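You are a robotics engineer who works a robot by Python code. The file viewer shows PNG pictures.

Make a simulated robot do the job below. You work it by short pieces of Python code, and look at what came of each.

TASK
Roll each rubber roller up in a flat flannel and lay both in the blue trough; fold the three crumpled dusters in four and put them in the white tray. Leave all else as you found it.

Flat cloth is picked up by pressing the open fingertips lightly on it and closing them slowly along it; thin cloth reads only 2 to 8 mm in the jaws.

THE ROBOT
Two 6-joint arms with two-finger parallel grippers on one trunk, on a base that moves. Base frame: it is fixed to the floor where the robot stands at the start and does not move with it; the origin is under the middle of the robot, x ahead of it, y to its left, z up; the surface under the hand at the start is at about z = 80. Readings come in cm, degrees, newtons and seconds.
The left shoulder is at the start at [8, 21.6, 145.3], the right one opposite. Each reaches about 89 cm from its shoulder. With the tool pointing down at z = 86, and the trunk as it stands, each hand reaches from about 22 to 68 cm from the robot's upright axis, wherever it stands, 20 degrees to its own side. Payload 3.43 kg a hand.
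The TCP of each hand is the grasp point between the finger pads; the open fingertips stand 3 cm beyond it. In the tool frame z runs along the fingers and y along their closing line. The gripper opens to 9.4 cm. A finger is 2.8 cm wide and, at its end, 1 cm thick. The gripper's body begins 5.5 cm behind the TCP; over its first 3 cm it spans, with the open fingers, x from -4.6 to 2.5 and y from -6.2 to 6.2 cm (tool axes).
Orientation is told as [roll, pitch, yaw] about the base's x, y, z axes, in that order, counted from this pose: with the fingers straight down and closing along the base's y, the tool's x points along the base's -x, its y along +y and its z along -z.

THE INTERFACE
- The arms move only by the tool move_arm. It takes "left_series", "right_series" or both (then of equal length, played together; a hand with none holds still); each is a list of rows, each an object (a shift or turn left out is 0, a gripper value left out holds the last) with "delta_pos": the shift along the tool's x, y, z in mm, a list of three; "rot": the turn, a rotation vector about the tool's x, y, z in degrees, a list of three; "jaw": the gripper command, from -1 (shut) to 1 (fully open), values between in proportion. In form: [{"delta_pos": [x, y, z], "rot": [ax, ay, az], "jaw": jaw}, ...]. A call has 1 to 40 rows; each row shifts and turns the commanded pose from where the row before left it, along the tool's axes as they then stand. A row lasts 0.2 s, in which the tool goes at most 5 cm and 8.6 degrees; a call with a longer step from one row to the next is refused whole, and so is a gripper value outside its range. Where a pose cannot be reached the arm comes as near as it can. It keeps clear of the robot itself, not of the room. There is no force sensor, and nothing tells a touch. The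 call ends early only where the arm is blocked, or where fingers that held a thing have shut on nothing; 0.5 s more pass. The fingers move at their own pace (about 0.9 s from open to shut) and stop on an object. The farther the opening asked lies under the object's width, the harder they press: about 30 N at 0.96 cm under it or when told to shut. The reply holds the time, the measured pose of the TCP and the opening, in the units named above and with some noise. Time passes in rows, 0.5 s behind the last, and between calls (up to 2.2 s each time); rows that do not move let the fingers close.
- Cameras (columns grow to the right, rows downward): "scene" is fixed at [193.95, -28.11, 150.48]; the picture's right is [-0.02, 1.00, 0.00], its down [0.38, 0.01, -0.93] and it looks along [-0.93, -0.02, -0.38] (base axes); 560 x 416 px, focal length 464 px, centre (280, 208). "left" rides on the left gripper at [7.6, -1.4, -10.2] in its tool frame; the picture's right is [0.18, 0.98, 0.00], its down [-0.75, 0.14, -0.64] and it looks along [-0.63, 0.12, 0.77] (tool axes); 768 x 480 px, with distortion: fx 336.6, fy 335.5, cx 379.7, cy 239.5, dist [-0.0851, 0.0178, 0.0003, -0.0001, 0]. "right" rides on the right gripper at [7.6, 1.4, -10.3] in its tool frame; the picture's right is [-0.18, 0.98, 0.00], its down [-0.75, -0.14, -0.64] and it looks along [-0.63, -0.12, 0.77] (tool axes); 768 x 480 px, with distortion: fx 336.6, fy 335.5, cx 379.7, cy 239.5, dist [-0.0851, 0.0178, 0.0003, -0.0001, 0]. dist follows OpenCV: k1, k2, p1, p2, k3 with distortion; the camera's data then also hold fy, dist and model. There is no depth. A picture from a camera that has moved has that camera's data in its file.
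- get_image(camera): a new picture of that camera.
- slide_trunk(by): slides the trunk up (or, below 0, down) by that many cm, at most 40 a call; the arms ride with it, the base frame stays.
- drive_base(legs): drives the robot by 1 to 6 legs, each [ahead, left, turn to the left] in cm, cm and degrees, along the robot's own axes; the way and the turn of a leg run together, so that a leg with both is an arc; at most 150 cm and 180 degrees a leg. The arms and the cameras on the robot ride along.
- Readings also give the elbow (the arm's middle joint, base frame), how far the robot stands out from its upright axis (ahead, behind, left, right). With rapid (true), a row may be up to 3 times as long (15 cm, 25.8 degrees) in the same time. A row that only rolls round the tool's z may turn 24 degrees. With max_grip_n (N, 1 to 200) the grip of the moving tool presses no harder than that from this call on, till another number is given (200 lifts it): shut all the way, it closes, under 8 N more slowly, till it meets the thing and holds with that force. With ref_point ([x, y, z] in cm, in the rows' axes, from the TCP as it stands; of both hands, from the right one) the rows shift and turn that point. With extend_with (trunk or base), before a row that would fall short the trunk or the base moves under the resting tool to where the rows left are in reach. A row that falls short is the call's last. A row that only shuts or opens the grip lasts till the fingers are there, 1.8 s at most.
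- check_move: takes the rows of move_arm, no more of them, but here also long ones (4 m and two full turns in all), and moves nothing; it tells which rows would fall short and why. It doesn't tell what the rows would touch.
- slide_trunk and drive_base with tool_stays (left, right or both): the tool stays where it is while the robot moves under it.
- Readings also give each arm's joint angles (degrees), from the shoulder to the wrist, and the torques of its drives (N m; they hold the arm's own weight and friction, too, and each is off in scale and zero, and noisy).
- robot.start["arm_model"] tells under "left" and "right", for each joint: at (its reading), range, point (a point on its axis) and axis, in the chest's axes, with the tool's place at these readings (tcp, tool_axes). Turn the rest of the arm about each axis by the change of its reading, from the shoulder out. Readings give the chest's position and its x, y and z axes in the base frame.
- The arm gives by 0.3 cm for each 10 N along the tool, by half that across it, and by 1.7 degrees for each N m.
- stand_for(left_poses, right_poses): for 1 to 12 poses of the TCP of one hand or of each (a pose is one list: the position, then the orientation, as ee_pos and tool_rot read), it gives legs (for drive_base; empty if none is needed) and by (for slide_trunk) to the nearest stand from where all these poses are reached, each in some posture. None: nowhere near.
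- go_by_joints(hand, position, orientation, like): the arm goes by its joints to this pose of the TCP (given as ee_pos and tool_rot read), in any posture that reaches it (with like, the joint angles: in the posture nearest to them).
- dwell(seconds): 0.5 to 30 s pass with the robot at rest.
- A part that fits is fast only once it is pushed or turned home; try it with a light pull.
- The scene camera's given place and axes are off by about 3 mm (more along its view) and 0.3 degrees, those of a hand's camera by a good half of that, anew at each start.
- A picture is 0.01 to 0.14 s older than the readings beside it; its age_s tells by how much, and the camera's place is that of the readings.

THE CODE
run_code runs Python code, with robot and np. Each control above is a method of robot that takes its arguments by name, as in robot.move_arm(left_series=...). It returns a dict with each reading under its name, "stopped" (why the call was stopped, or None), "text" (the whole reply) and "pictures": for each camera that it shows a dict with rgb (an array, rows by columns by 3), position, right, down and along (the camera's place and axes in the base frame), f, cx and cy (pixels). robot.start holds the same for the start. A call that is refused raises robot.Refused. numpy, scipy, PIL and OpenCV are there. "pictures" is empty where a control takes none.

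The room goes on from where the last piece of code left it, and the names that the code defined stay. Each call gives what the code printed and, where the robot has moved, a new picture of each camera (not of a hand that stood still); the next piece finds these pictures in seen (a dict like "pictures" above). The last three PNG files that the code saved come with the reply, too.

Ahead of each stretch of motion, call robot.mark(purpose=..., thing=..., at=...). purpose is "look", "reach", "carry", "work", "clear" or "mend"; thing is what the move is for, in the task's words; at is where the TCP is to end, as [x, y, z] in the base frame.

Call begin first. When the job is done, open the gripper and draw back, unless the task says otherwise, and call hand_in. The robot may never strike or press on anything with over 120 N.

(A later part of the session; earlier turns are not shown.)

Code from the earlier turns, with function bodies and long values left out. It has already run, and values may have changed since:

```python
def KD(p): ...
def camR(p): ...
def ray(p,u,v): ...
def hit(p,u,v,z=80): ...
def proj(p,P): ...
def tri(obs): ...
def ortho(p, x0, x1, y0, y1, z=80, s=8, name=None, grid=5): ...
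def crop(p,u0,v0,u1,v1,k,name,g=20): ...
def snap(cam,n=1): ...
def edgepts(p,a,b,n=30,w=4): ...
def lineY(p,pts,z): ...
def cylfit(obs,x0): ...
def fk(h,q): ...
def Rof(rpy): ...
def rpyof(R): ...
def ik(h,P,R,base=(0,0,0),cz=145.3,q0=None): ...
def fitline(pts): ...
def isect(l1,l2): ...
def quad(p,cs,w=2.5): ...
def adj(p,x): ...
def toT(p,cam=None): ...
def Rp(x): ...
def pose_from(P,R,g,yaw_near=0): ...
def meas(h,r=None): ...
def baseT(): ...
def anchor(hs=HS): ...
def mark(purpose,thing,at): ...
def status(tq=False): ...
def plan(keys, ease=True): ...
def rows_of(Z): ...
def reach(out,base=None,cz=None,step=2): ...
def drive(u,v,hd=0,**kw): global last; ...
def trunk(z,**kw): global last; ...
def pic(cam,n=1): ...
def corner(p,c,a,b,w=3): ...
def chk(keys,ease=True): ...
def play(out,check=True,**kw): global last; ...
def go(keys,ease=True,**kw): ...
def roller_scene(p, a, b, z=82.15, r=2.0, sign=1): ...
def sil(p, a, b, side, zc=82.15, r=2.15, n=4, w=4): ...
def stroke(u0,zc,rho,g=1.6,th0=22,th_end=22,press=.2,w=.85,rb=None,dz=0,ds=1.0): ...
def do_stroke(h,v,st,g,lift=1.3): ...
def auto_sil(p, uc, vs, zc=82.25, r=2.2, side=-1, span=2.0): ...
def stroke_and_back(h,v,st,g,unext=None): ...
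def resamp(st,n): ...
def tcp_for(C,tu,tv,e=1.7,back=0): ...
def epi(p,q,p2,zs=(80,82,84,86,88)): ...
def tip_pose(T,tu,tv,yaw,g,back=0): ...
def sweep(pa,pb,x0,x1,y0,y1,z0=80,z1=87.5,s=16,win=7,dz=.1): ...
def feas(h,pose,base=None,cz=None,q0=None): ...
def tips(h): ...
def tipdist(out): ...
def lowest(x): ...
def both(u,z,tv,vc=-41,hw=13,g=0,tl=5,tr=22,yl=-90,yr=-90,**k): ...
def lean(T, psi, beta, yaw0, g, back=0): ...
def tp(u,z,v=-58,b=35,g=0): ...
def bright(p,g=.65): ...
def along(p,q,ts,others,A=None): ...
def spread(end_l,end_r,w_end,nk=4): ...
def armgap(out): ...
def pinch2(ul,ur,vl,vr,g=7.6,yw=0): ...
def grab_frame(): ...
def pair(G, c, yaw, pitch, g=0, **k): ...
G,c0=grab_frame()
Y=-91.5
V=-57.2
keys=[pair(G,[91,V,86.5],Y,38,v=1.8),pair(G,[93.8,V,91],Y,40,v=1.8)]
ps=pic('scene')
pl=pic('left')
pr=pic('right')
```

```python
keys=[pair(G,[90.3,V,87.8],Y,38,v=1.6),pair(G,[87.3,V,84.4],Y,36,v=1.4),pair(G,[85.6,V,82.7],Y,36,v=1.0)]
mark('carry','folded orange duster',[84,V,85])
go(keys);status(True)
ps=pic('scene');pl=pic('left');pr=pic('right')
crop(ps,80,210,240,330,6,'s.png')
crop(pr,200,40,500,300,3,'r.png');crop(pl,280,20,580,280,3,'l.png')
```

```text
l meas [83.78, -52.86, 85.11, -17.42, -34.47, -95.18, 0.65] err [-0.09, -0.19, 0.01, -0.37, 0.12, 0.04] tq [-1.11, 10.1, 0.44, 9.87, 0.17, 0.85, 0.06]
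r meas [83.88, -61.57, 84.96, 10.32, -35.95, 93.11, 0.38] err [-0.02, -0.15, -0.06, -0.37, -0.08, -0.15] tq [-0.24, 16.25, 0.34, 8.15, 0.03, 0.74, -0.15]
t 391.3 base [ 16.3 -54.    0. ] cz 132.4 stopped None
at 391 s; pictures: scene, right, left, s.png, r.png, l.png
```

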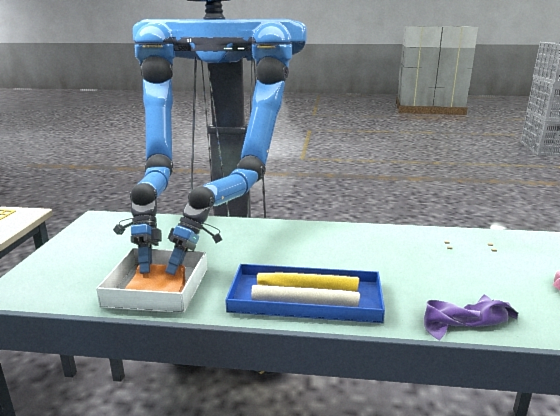

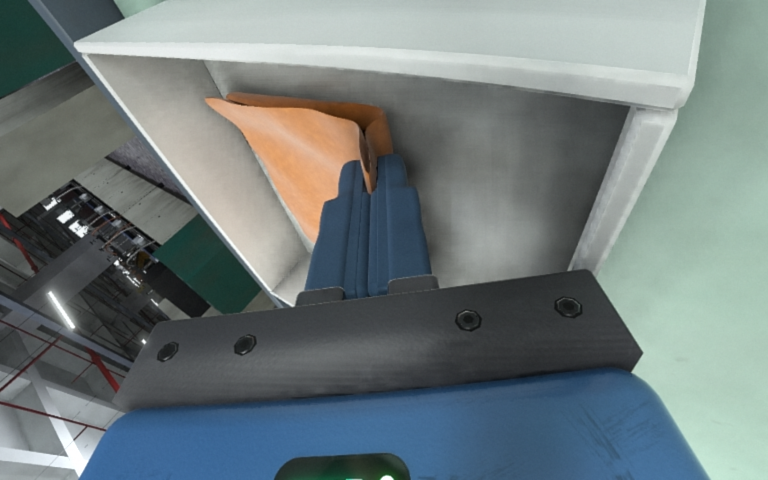

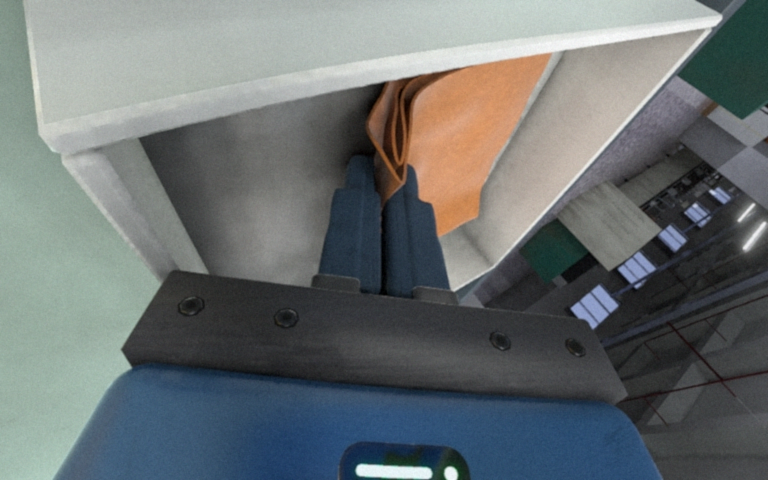

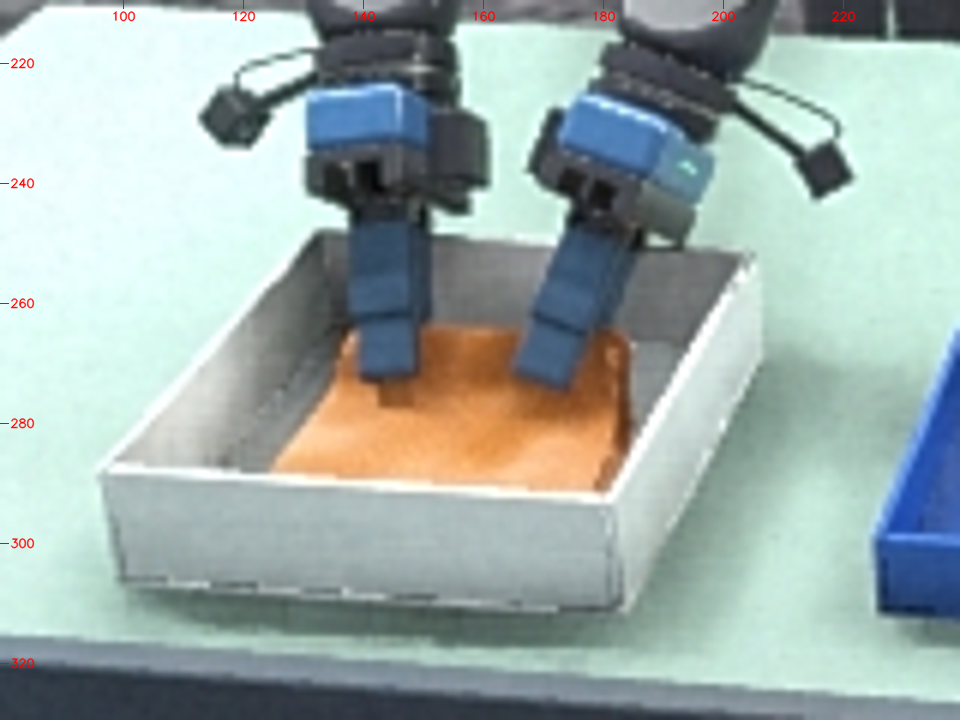

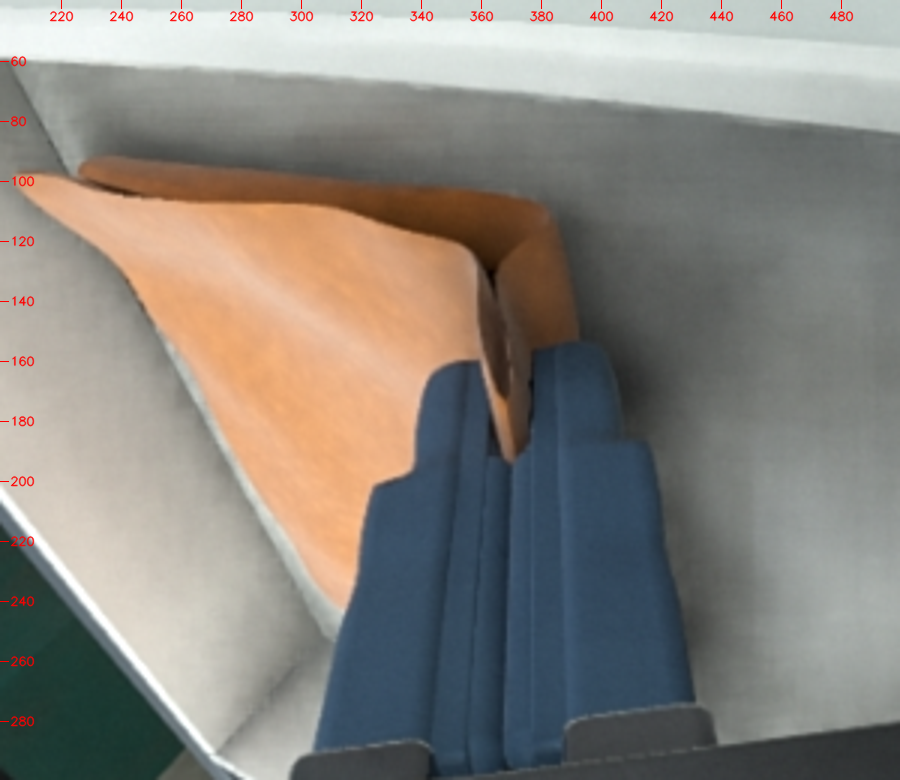

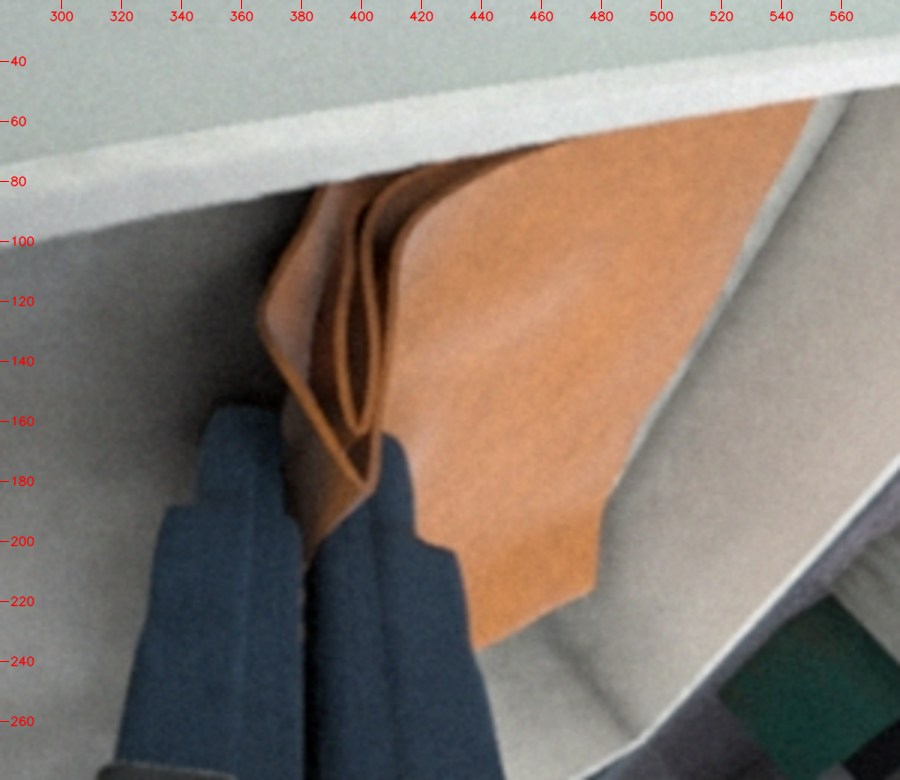

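```python
keys=[pair(G,[84.7,V,82.7],Y,36,n=2),pair(G,[84.5,V,83.0],Y,36,g=2.6,n=3),pair(G,[83.8,V,83.9],Y,36,g=3,n=2),pair(G,[81.6,V,87],Y,36,g=3,v=1.8),pair(G,[80,V,97],Y,28,g=3,v=3.5)]
for k in keys: print(lowest(np.array(k['l'])),lowest(np.array(k['r'])))
mark('clear','folded orange duster',[78.5,V,99.5])
go(keys);status(True)
ps=pic('scene');pl=pic('left');pr=pic('right')
crop(ps,80,210,240,330,6,'s.png')
ortho(pl,74,102,-71,-43,81.2,30,'l.png',2);ortho(pr,74,102,-71,-43,81.2,30,'r.png',2)
```

```text
(81.86, 85.24) (81.85, 85.37)
(81.41, 85.54) (81.38, 85.67)
(82.19, 86.44) (82.17, 86.57)
(85.29, 89.54) (85.27, 89.67)
(95.57, 100.83) (95.54, 100.99)
l meas [78.54, -52.78, 99.56, -17.01, -26.7, -94.22, 2.89] err [-0.09, -0.11, -0.06, -0.4, 0.13, -0.22] tq [-0.12, 10.59, 0.41, 9.63, 0.22, 0.79, 0.04]
r meas [78.64, -61.52, 99.48, 9.95, -27.72, 92.25, 2.89] err [0.0, -0.1, -0.06, -0.46, 0.25, -0.25] tq [-0.25, 16.25, 0.23, 7.38, 0.02, 0.53, -0.19]
t 394.5 base [ 16.3 -54.    0. ] cz 132.3 stopped None
at 394 s; pictures: scene, right, left, s.png, l.png, r.png
```

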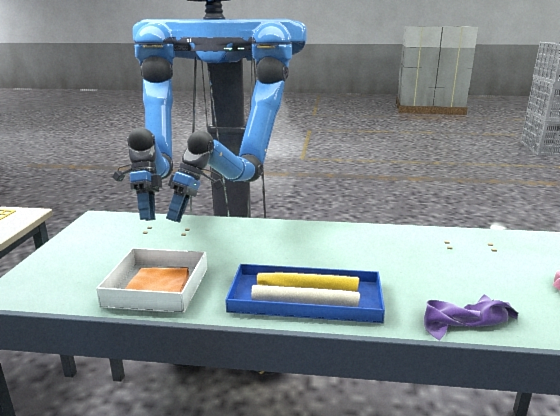

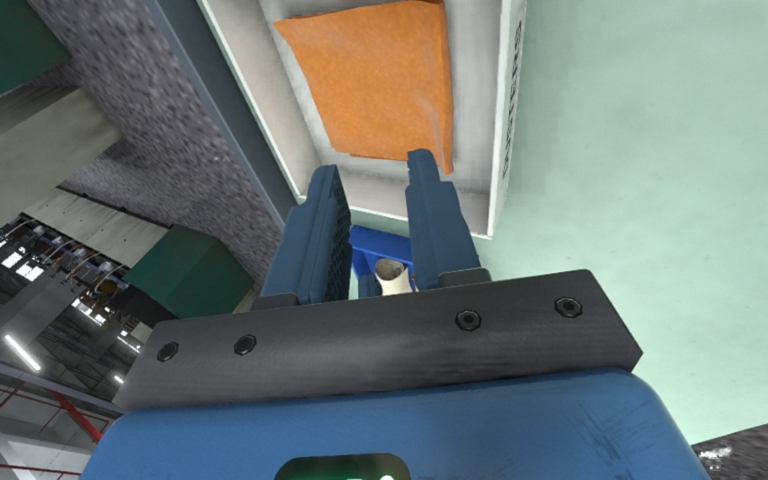

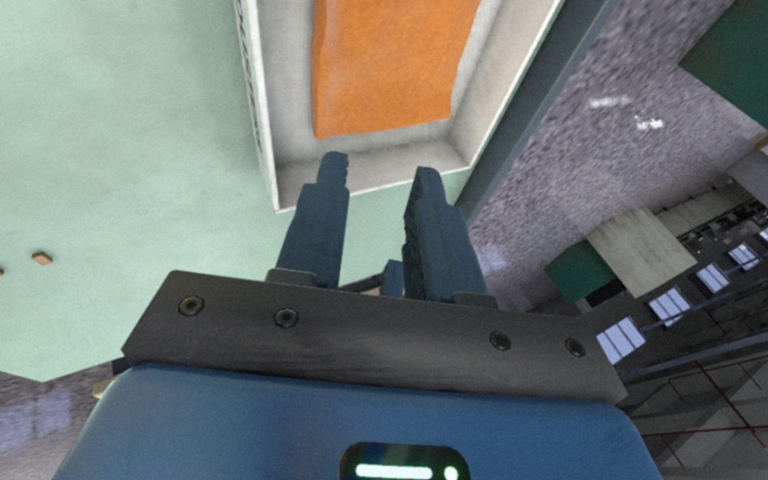

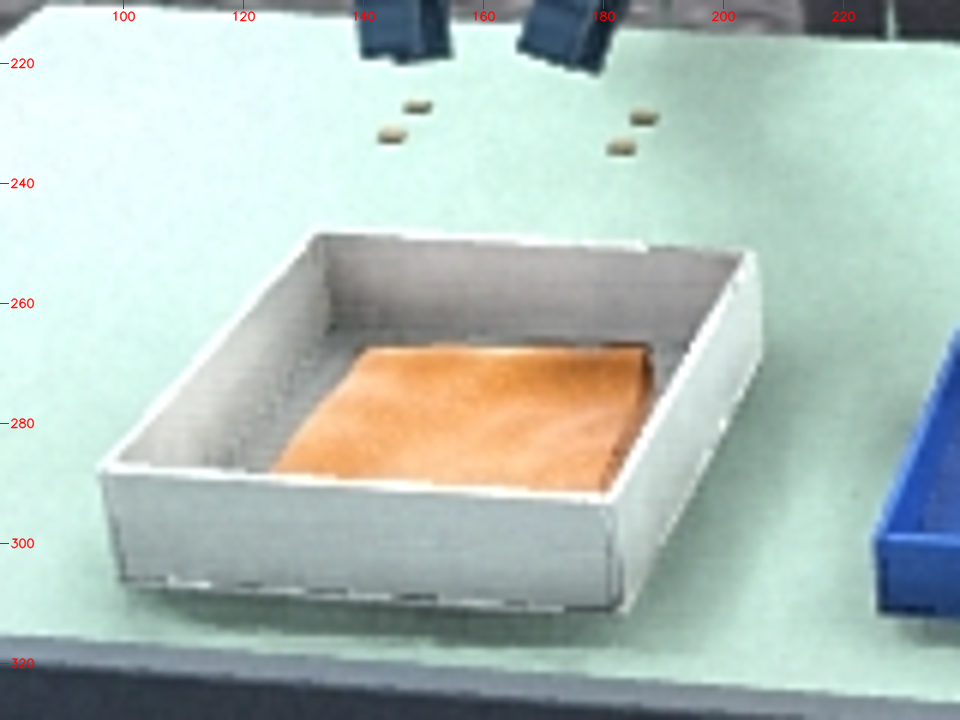

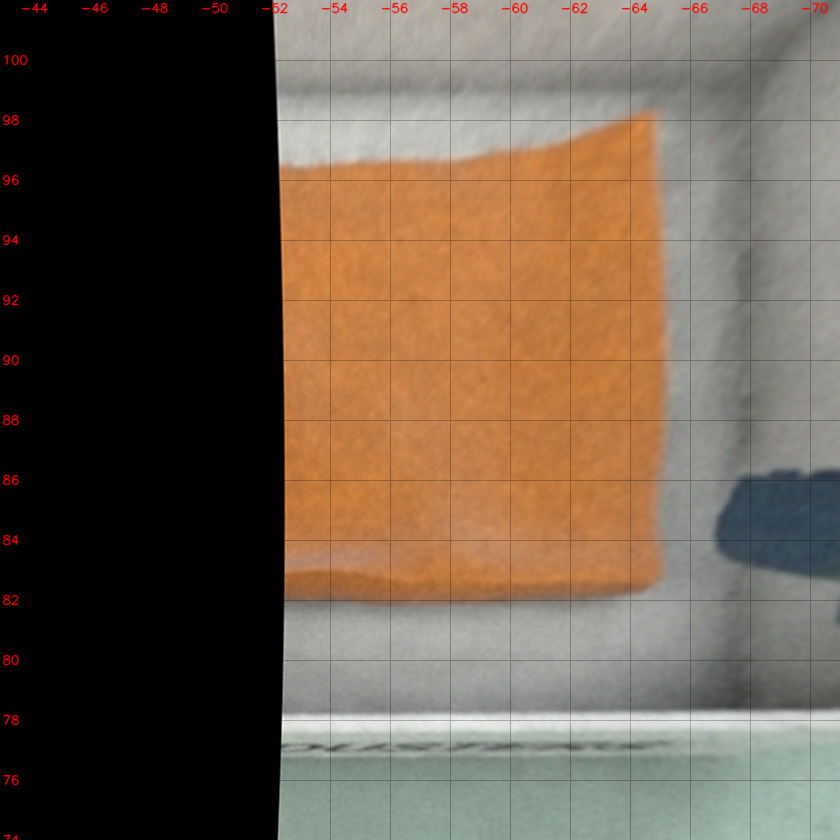

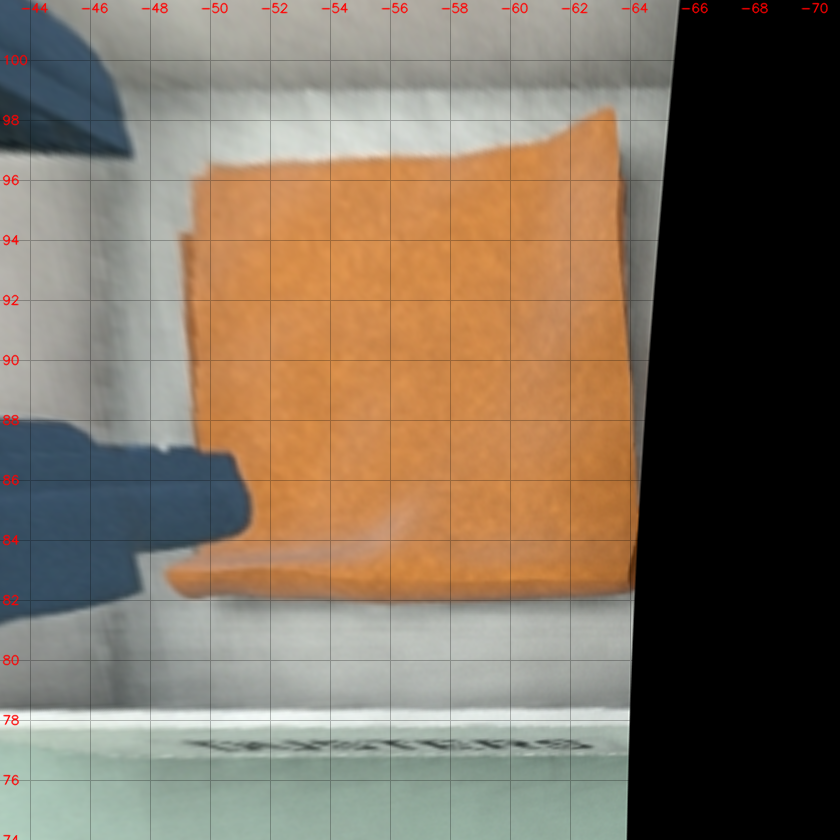

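```python
imgs=[pic('scene',6)]
ps=imgs[0]
crop(ps,410,270,560,350,8,'s.png')
ortho(ps,72,110,8,50,80.3,22,'o.png',2)
```

```text
at 394 s; pictures: s.png, o.png
```

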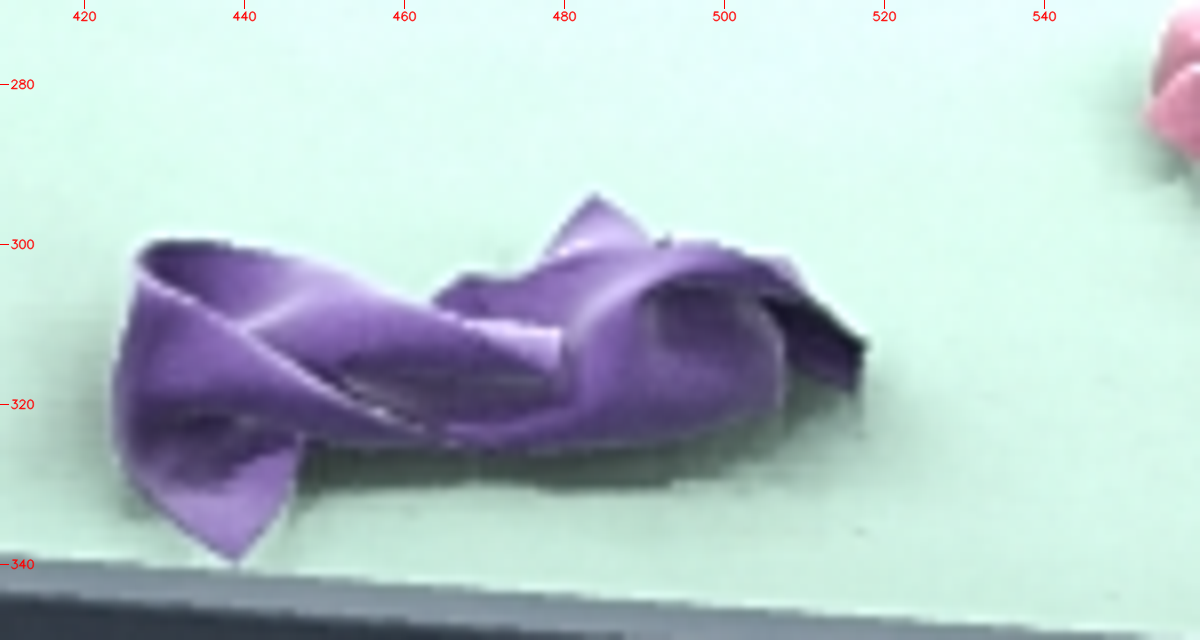

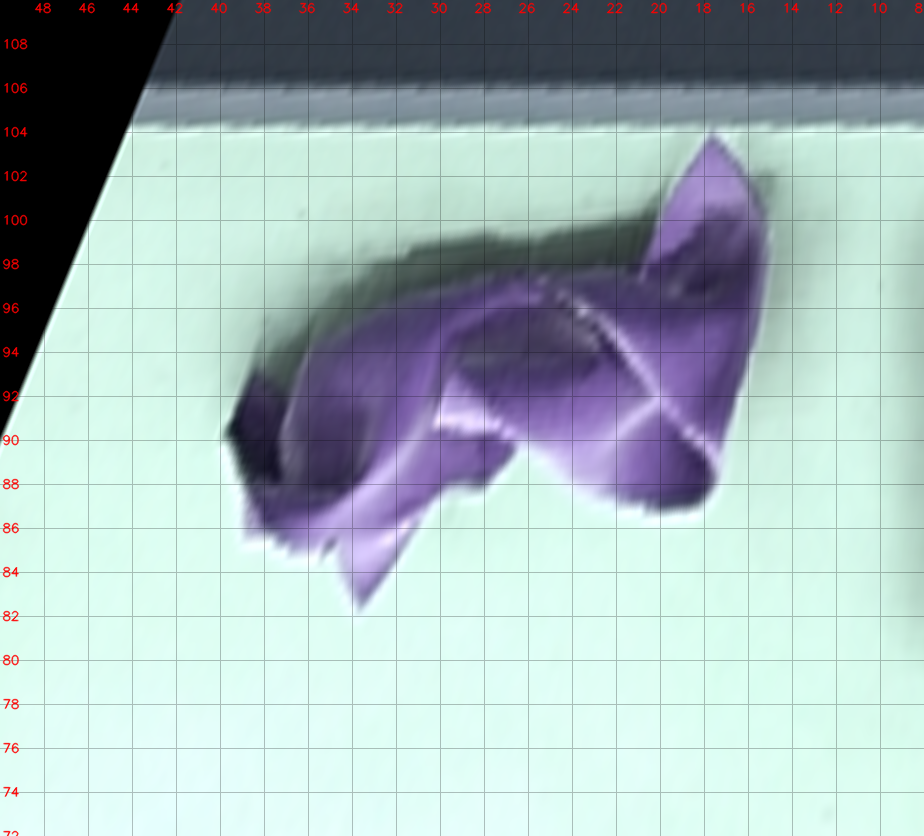

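```python
BV=4.0;dv=BV+54
hl=lean([77,34-dv,92],-8,40,-90,3.2)
hr=tip_pose([66,-70,102],45,-25,90,3.6)
for T,psi,b in (([85,33,80.5],-15,45),([88,33,82],-25,55),([84,33,80.2],0,30)):
    print(feas('left',np.array(lean(T,psi,b,-90,3)),(16.3,BV,0),132.3))
keys=[dict(l=hl,r=hr,v=4)]
out=plan(keys);print(armgap(out),[lowest(x) for x in out['left'][::2]])
mark('reach','purple duster',[75,34,94])
go(keys)
drive(16.3,BV,0);status()
ps=pic('scene',3);pl=pic('left');pr=pic('right')
crop(pl,200,0,600,280,3,'l.png')
ortho(pl,72,110,8,50,80.3,22,'o.png',2)
```

```text
(True, array([  14.7,   17.2,    0. ,   76.4,   25.2,  -55.4, -127. ]))
(True, array([  18.6,   22.4,    0. ,   65.8,   45.5,  -52.3, -150.6]))
(True, array([  8.8,  21.2,   0. ,  76.6,   4.7, -68.2, -99.4]))
[2.8, 13.7, 22.9, 32.2, 33.1] [(95.57, 100.83), (94.22, 99.26), (92.9, 97.68), (91.6, 96.1), (90.33, 94.53)]
l meas [75.11, 34.52, 94.23, -5.88, -39.57, -97.99, 3.19] err [0.0, 0.0, 0.0, 0.0, 0.0, 0.0]
r meas [64.79, -13.65, 103.87, 44.75, -25.13, 89.81, 3.56] err [0.0, 0.0, 0.0, 0.0, 0.0, 0.0]
t 400.4 base [16.3  4.4  0. ] cz 132.3 stopped None
at 400 s; pictures: scene, right, left, l.png, o.png
```

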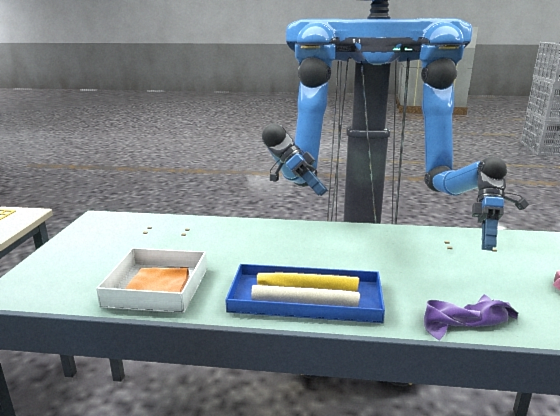

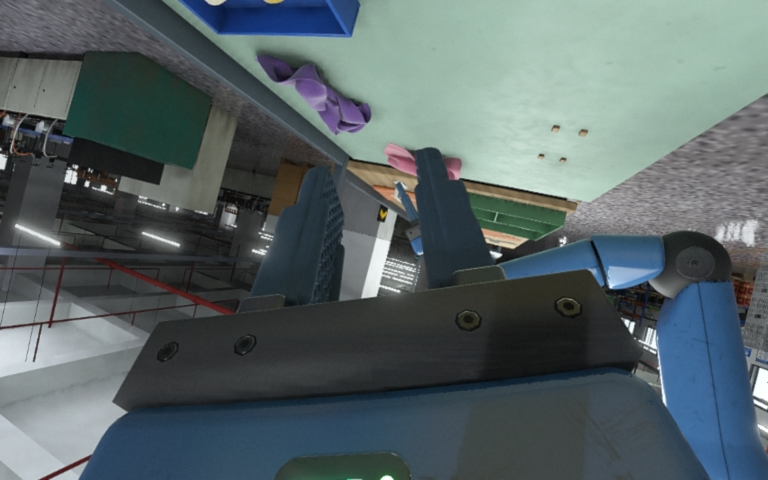

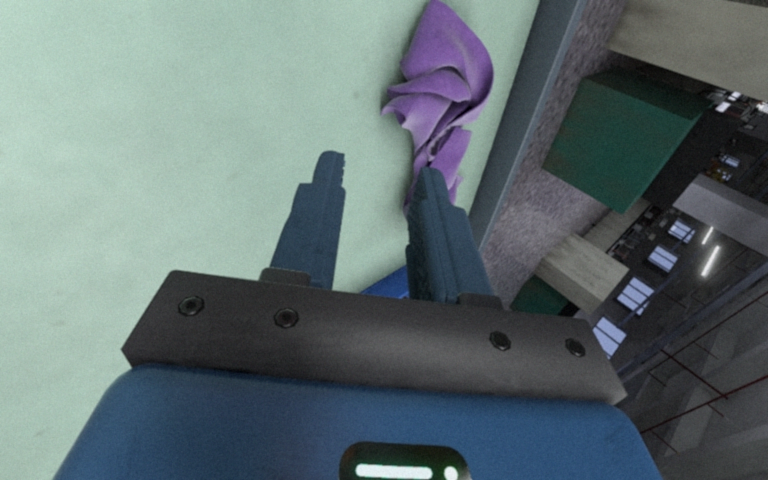

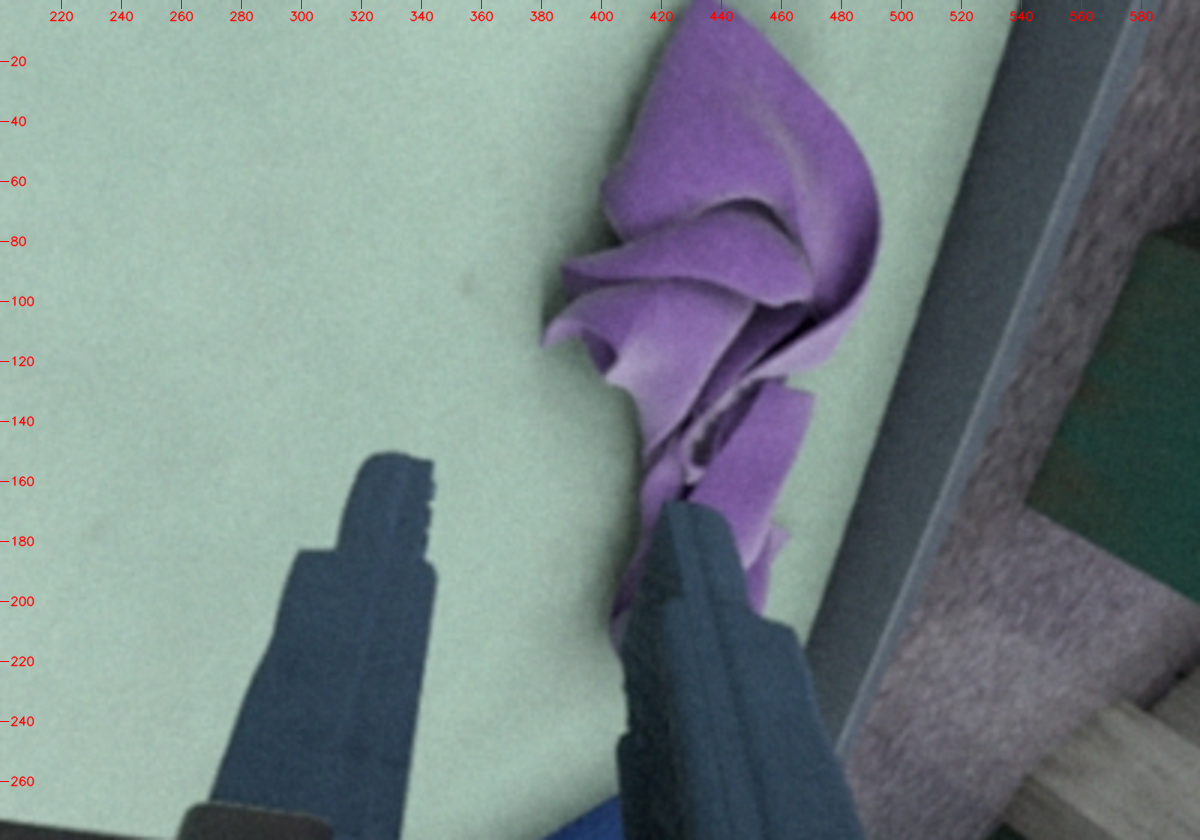

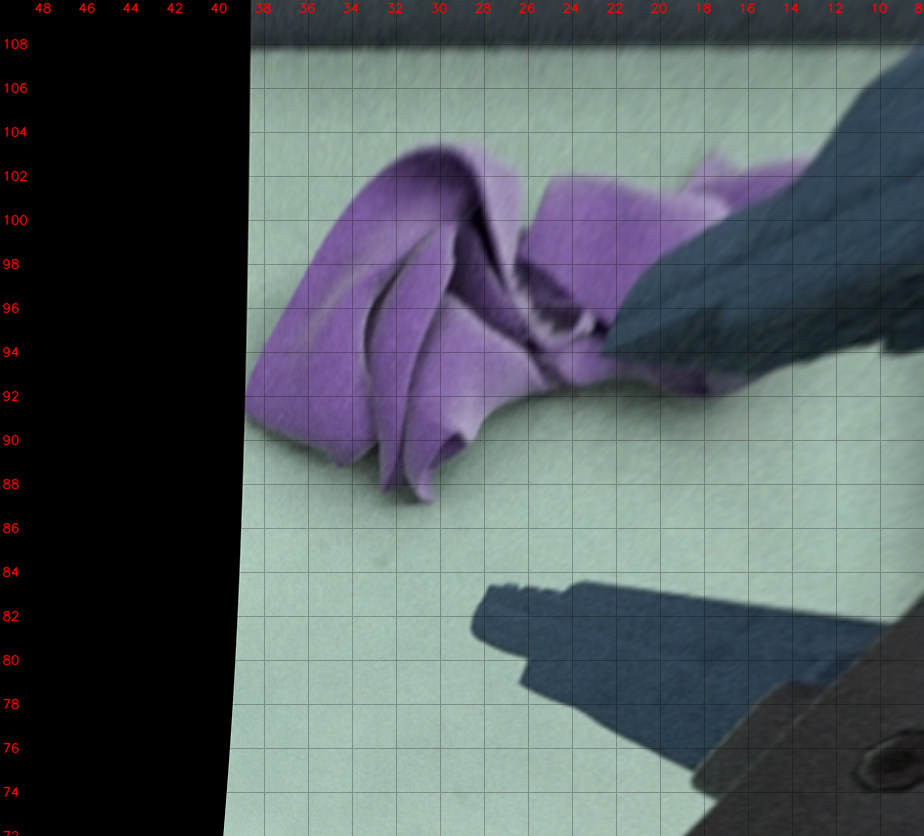

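```python
pl=pic('left',4);pr=pic('right',3)
print(tri([(ps,484,293.6),(pl,381,115)]),tri([(ps,484,293.6),(pl,387,88)]),tri([(ps,492.5,299),(pl,387,88)]))
X=tri([(ps,484,293.6),(pl,381,115)])[0];print(proj(pr,X))
crop(pl,360,0,510,170,6,'l.png',10);crop(pr,240,40,390,150,7,'r.png',10)
print(tri([(ps,479.5,310.5),(pl,471,131)]),tri([(ps,439,339.5),(pl,462,178)]))
```

```text
(array([85.45, 32.05, 82.46]), [0.41, 0.41]) (array([85.71, 33.01, 82.24]), [0.59, 0.59]) (array([86.58, 33.84, 81.68]), [0.57, 0.57])
[377.62224948 120.48165232]
(array([96.02, 28.23, 83.95]), [0.06, 0.06]) (array([103.26,  17.65,  80.06]), [0.18, 0.18])
at 400 s; pictures: l.png, r.png
```

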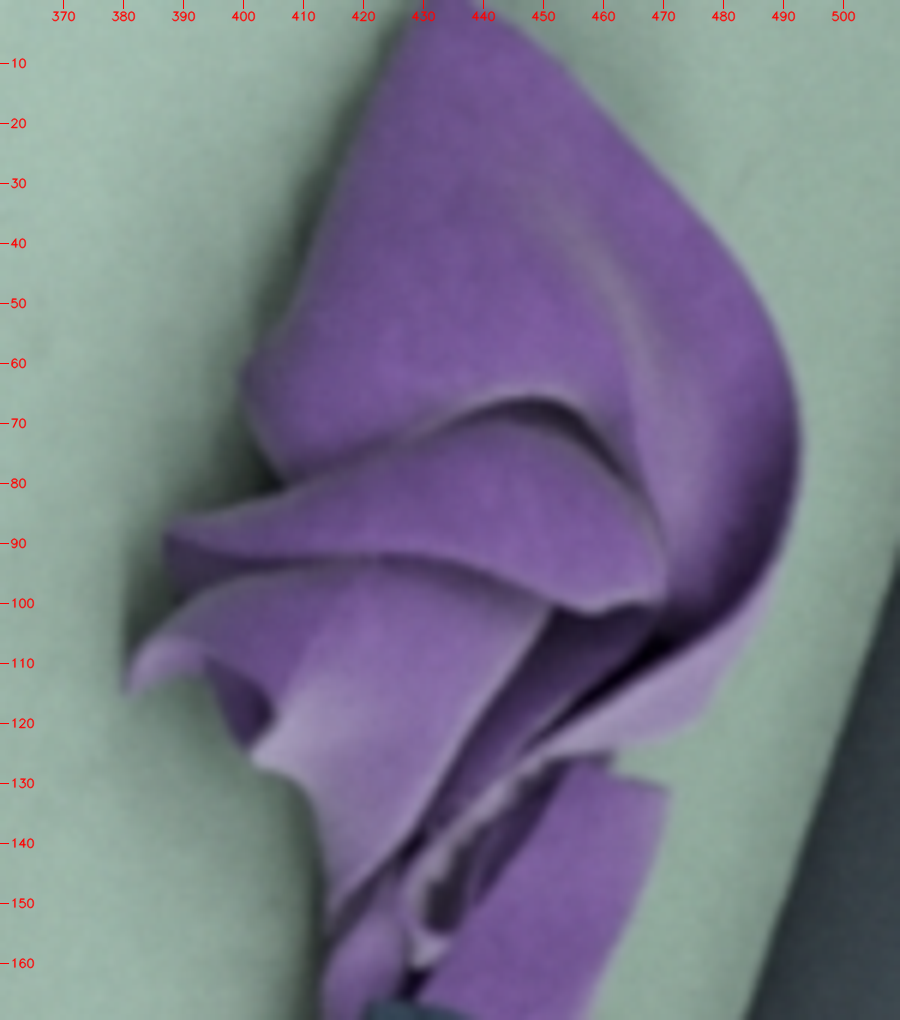

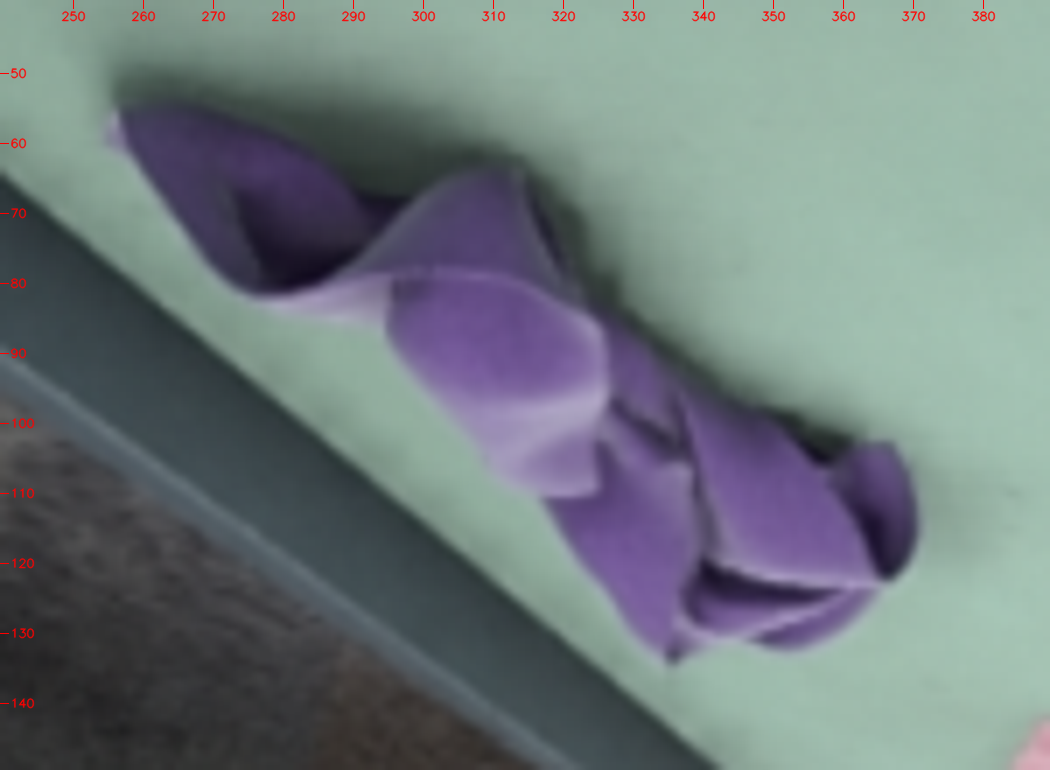

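```python
ps=pic('scene',10)
print('wave peak',tri([(ps,484,293.6),(pl,401,125),(pr,365.5,122.5)]))
print('low pt',tri([(pl,381,115),(pr,367,103)]),tri([(pl,381,115),(pr,370,113)]),tri([(pl,381,115),(pr,361,104)]))
print('flap',tri([(ps,479.5,310.5),(pl,471,131),(pr,315,109)]),tri([(ps,479.5,310.5),(pl,471,131),(pr,325,109)]))
print('flap2',tri([(pl,455,126),(pr,325,109)]),tri([(pl,462,126),(pr,325,109)]),tri([(ps,479.5,316),(pl,455,126)]))
for q in ((471,131),(455,126),(462,125),(381,115),(387,88),(400,62),(432,0)):
    print(q);along(pl,q,np.arange(22,36,2.),[ps,pr])
crop(ps,440,285,525,335,13,'s.png',5)
crop(pl,410,100,490,220,9,'l.png',10);crop(pr,285,65,375,140,12,'r.png',5)
```

```text
wave peak (array([87.16, 31.26, 83.42]), [0.55, 0.6, 0.23])
low pt (array([87.56, 30.13, 80.07]), [0.08, 0.08]) (array([86.62, 30.89, 81.46]), [0.3, 0.3]) (array([88.19, 29.92, 80.15]), [0.6, 0.6])
flap (array([96.4 , 27.98, 83.75]), [0.43, 0.04, 0.41]) (array([95.32, 28.46, 83.53]), [0.1, 0.73, 0.72])
flap2 (array([94.86, 28.48, 82.85]), [0.09, 0.09]) (array([95.12, 28.6 , 83.08]), [0.24, 0.24]) (array([95.68, 28.34, 82.22]), [0.31, 0.31])
(471, 131)
22.0 [85.6 33.9 90.5] None [495. 267.] [369. 164.]
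24.0 [87.1 33.  89.5] None [493. 273.] [362. 156.]
26.0 [88.7 32.2 88.6] None [491. 279.] [354. 149.]
28.0 [90.2 31.4 87.6] None [488. 286.] [347. 141.]
30.0 [91.7 30.5 86.6] None [486. 292.] [339. 134.]
32.0 [93.3 29.7 85.7] None [483. 299.] [332. 126.]
34.0 [94.8 28.8 84.7] None [481. 305.] [324. 119.]
(455, 126)
22.0 [85.1 34.  89.6] None [494. 269.] [373. 160.]
24.0 [86.6 33.1 88.6] None [492. 275.] [366. 152.]
26.0 [88.  32.3 87.5] None [489. 282.] [359. 144.]
28.0 [89.5 31.5 86.5] None [487. 288.] [352. 137.]
30.0 [91.  30.6 85.5] None [485. 294.] [344. 129.]
32.0 [92.5 29.8 84.4] None [482. 301.] [337. 121.]
34.0 [94.  28.9 83.4] None [480. 308.] [330. 113.]
(462, 125)
22.0 [85.3 34.1 89.9] None [495. 269.] [372. 161.]
24.0 [86.9 33.3 88.9] None [493. 275.] [364. 154.]
26.0 [88.4 32.4 87.9] None [491. 281.] [357. 146.]
28.0 [89.9 31.6 86.9] None [488. 287.] [350. 139.]
30.0 [91.4 30.8 85.9] None [486. 294.] [342. 131.]
32.0 [92.9 30.  84.8] None [484. 301.] [335. 123.]
34.0 [94.4 29.1 83.8] None [481. 307.] [328. 115.]
(381, 115)
22.0 [82.  34.  86.2] None [489. 274.] [392. 145.]
24.0 [83.2 33.1 84.8] None [486. 281.] [387. 136.]
26.0 [84.4 32.3 83.5] None [483. 288.] [382. 127.]
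28.0 [85.6 31.4 82.1] None [480. 294.] [376. 117.]
30.0 [86.8 30.6 80.8] None [477. 301.] [371. 108.]
32.0 [88.  29.8 79.4] None [474. 308.] [365.  98.]
34.0 [89.2 28.9 78.1] None [471. 314.] [360.  89.]
(387, 88)
22.0 [82.6 35.4 85.9] None [495. 277.] [392. 146.]
24.0 [83.8 34.7 84.5] None [492. 284.] [387. 137.]
26.0 [85.1 34.  83.1] None [490. 291.] [381. 128.]
28.0 [86.4 33.3 81.7] None [488. 297.] [376. 119.]
30.0 [87.6 32.6 80.3] None [486. 304.] [371. 110.]
32.0 [88.9 31.9 79. ] None [483. 311.] [366. 101.]
34.0 [90.1 31.2 77.6] None [481. 319.] [360.  92.]
(400, 62)
22.0 [83.4 36.9 86. ] None [501. 279.] [390. 148.]
24.0 [84.7 36.3 84.6] None [500. 286.] [385. 140.]
26.0 [86.  35.7 83.2] None [498. 293.] [380. 131.]
28.0 [87.3 35.2 81.8] None [496. 300.] [374. 123.]
30.0 [88.7 34.6 80.4] None [495. 307.] [369. 114.]
32.0 [90.  34.  79.1] None [493. 314.] [364. 106.]
34.0 [91.3 33.4 77.7] None [491. 322.] [358.  97.]
(432, 0)
22.0 [84.8 40.1 86.4] None [516. 281.] [387. 154.]
24.0 [86.2 39.8 85.1] None [516. 288.] [382. 147.]
26.0 [87.7 39.6 83.7] None [516. 295.] [377. 139.]
28.0 [89.2 39.3 82.4] None [516. 303.] [372. 132.]
30.0 [90.6 39.  81.1] None [516. 310.] [367. 125.]
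32.0 [92.1 38.7 79.7] None [515. 318.] [362. 117.]
34.0 [93.5 38.4 78.4] None [515. 326.] [356. 110.]
at 400 s; pictures: s.png, l.png, r.png
```

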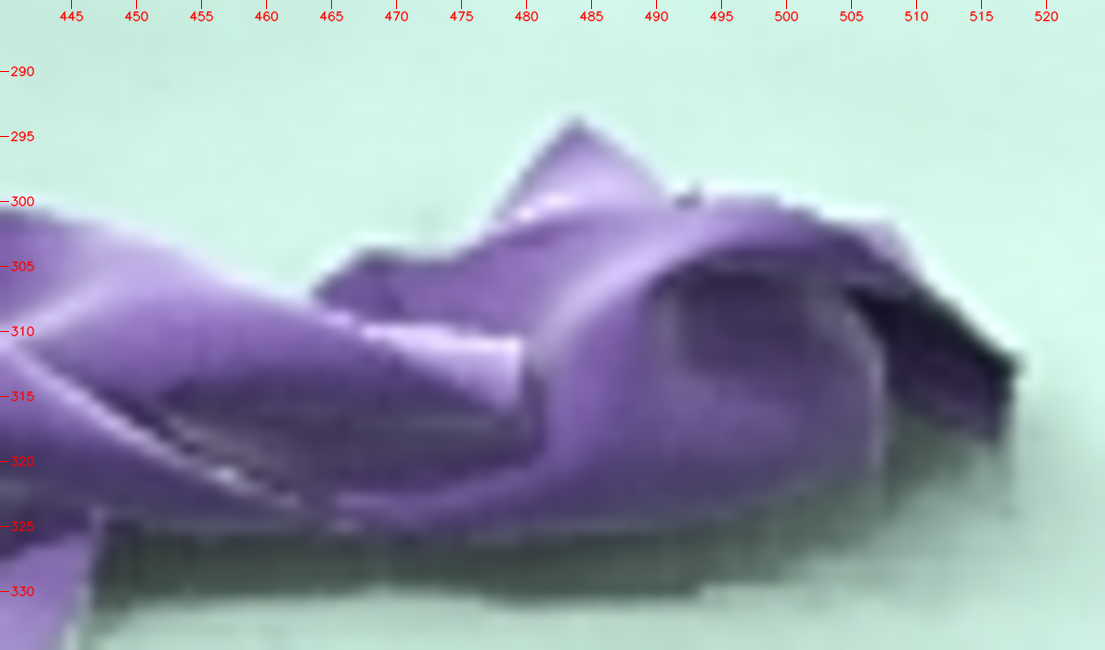

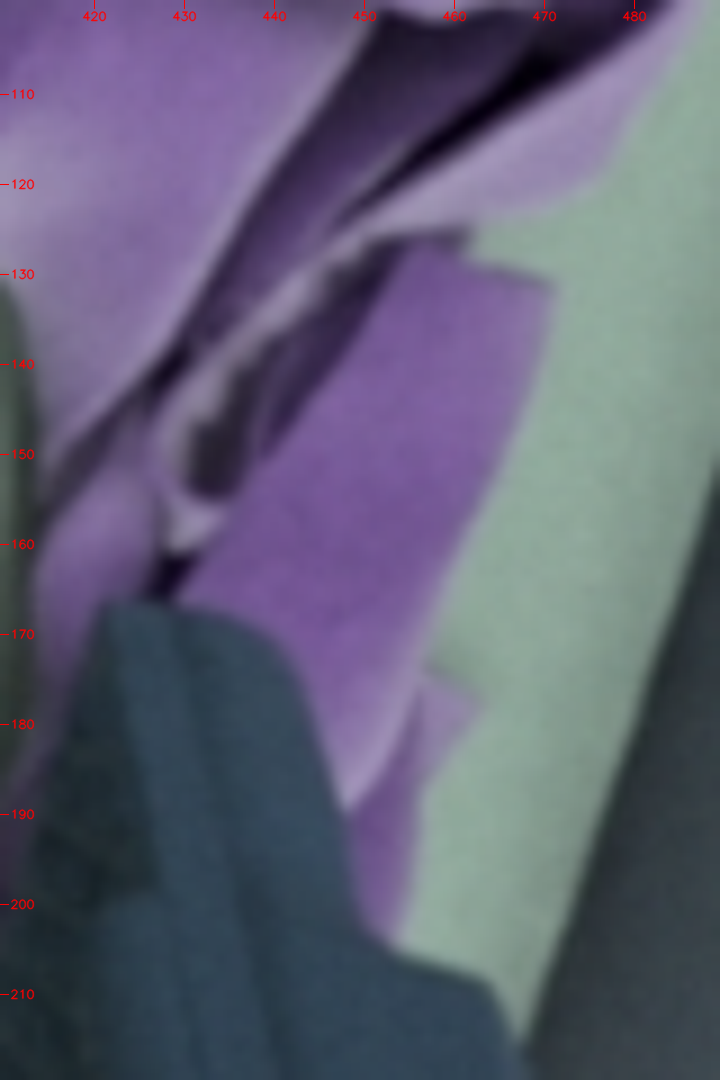

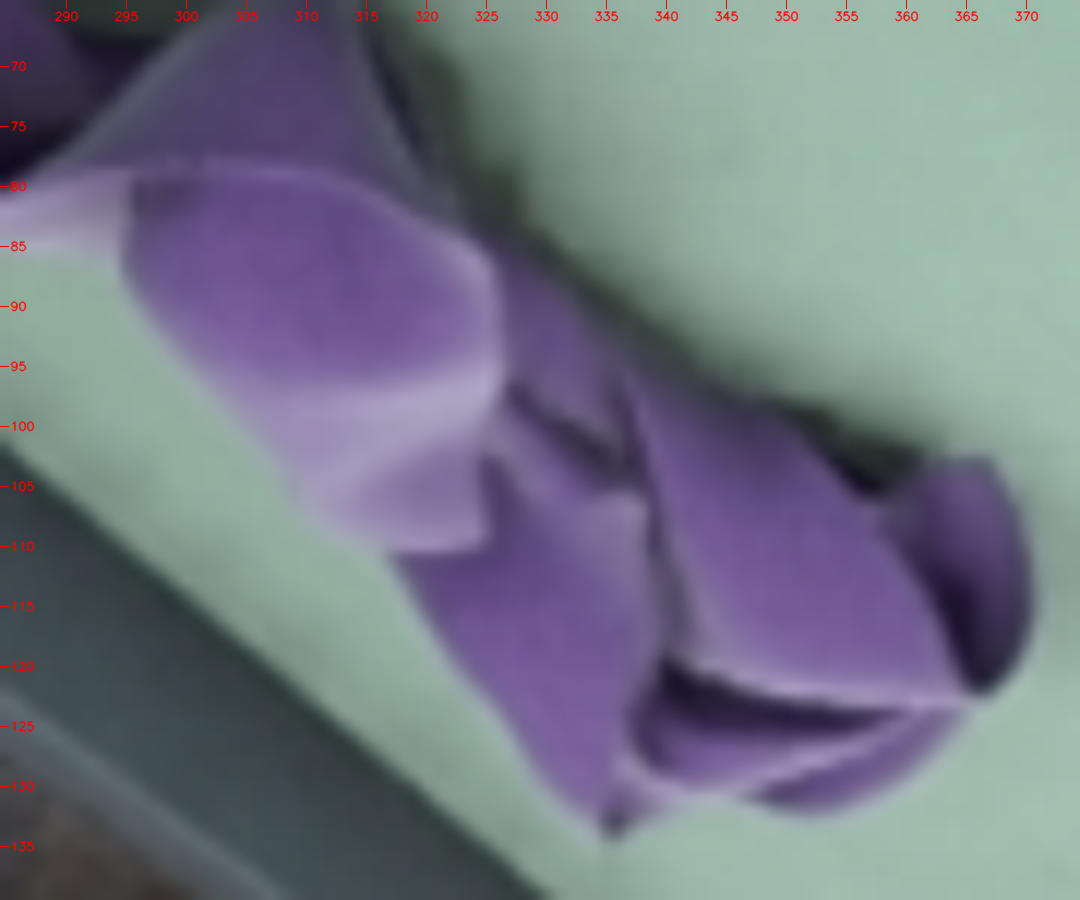

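```python
pl0=pl
mark('reach','purple duster corner',[83,39,91])
go([dict(l=lean([84.5,38,88.5],-10,36,-90,3.2),v=2.5)]);status()
pl=pic('left',4)
crop(pl,330,30,530,230,5,'l.png',10)
ortho(pl,80,106,18,46,80.5,32,'o.png',2)
```

```text
l meas [82.73, 38.4, 90.95, -6.17, -35.37, -99.9, 3.19] err [-0.04, 0.09, 0.02, 0.08, 0.09, 0.1]
r meas [64.76, -13.5, 103.9, 44.66, -25.14, 89.84, 3.56] err [-0.02, 0.15, 0.03, -0.09, -0.01, 0.03]
t 401.8 base [16.2  4.6  0. ] cz 132.4 stopped None
at 402 s; pictures: scene, left, l.png, o.png
```

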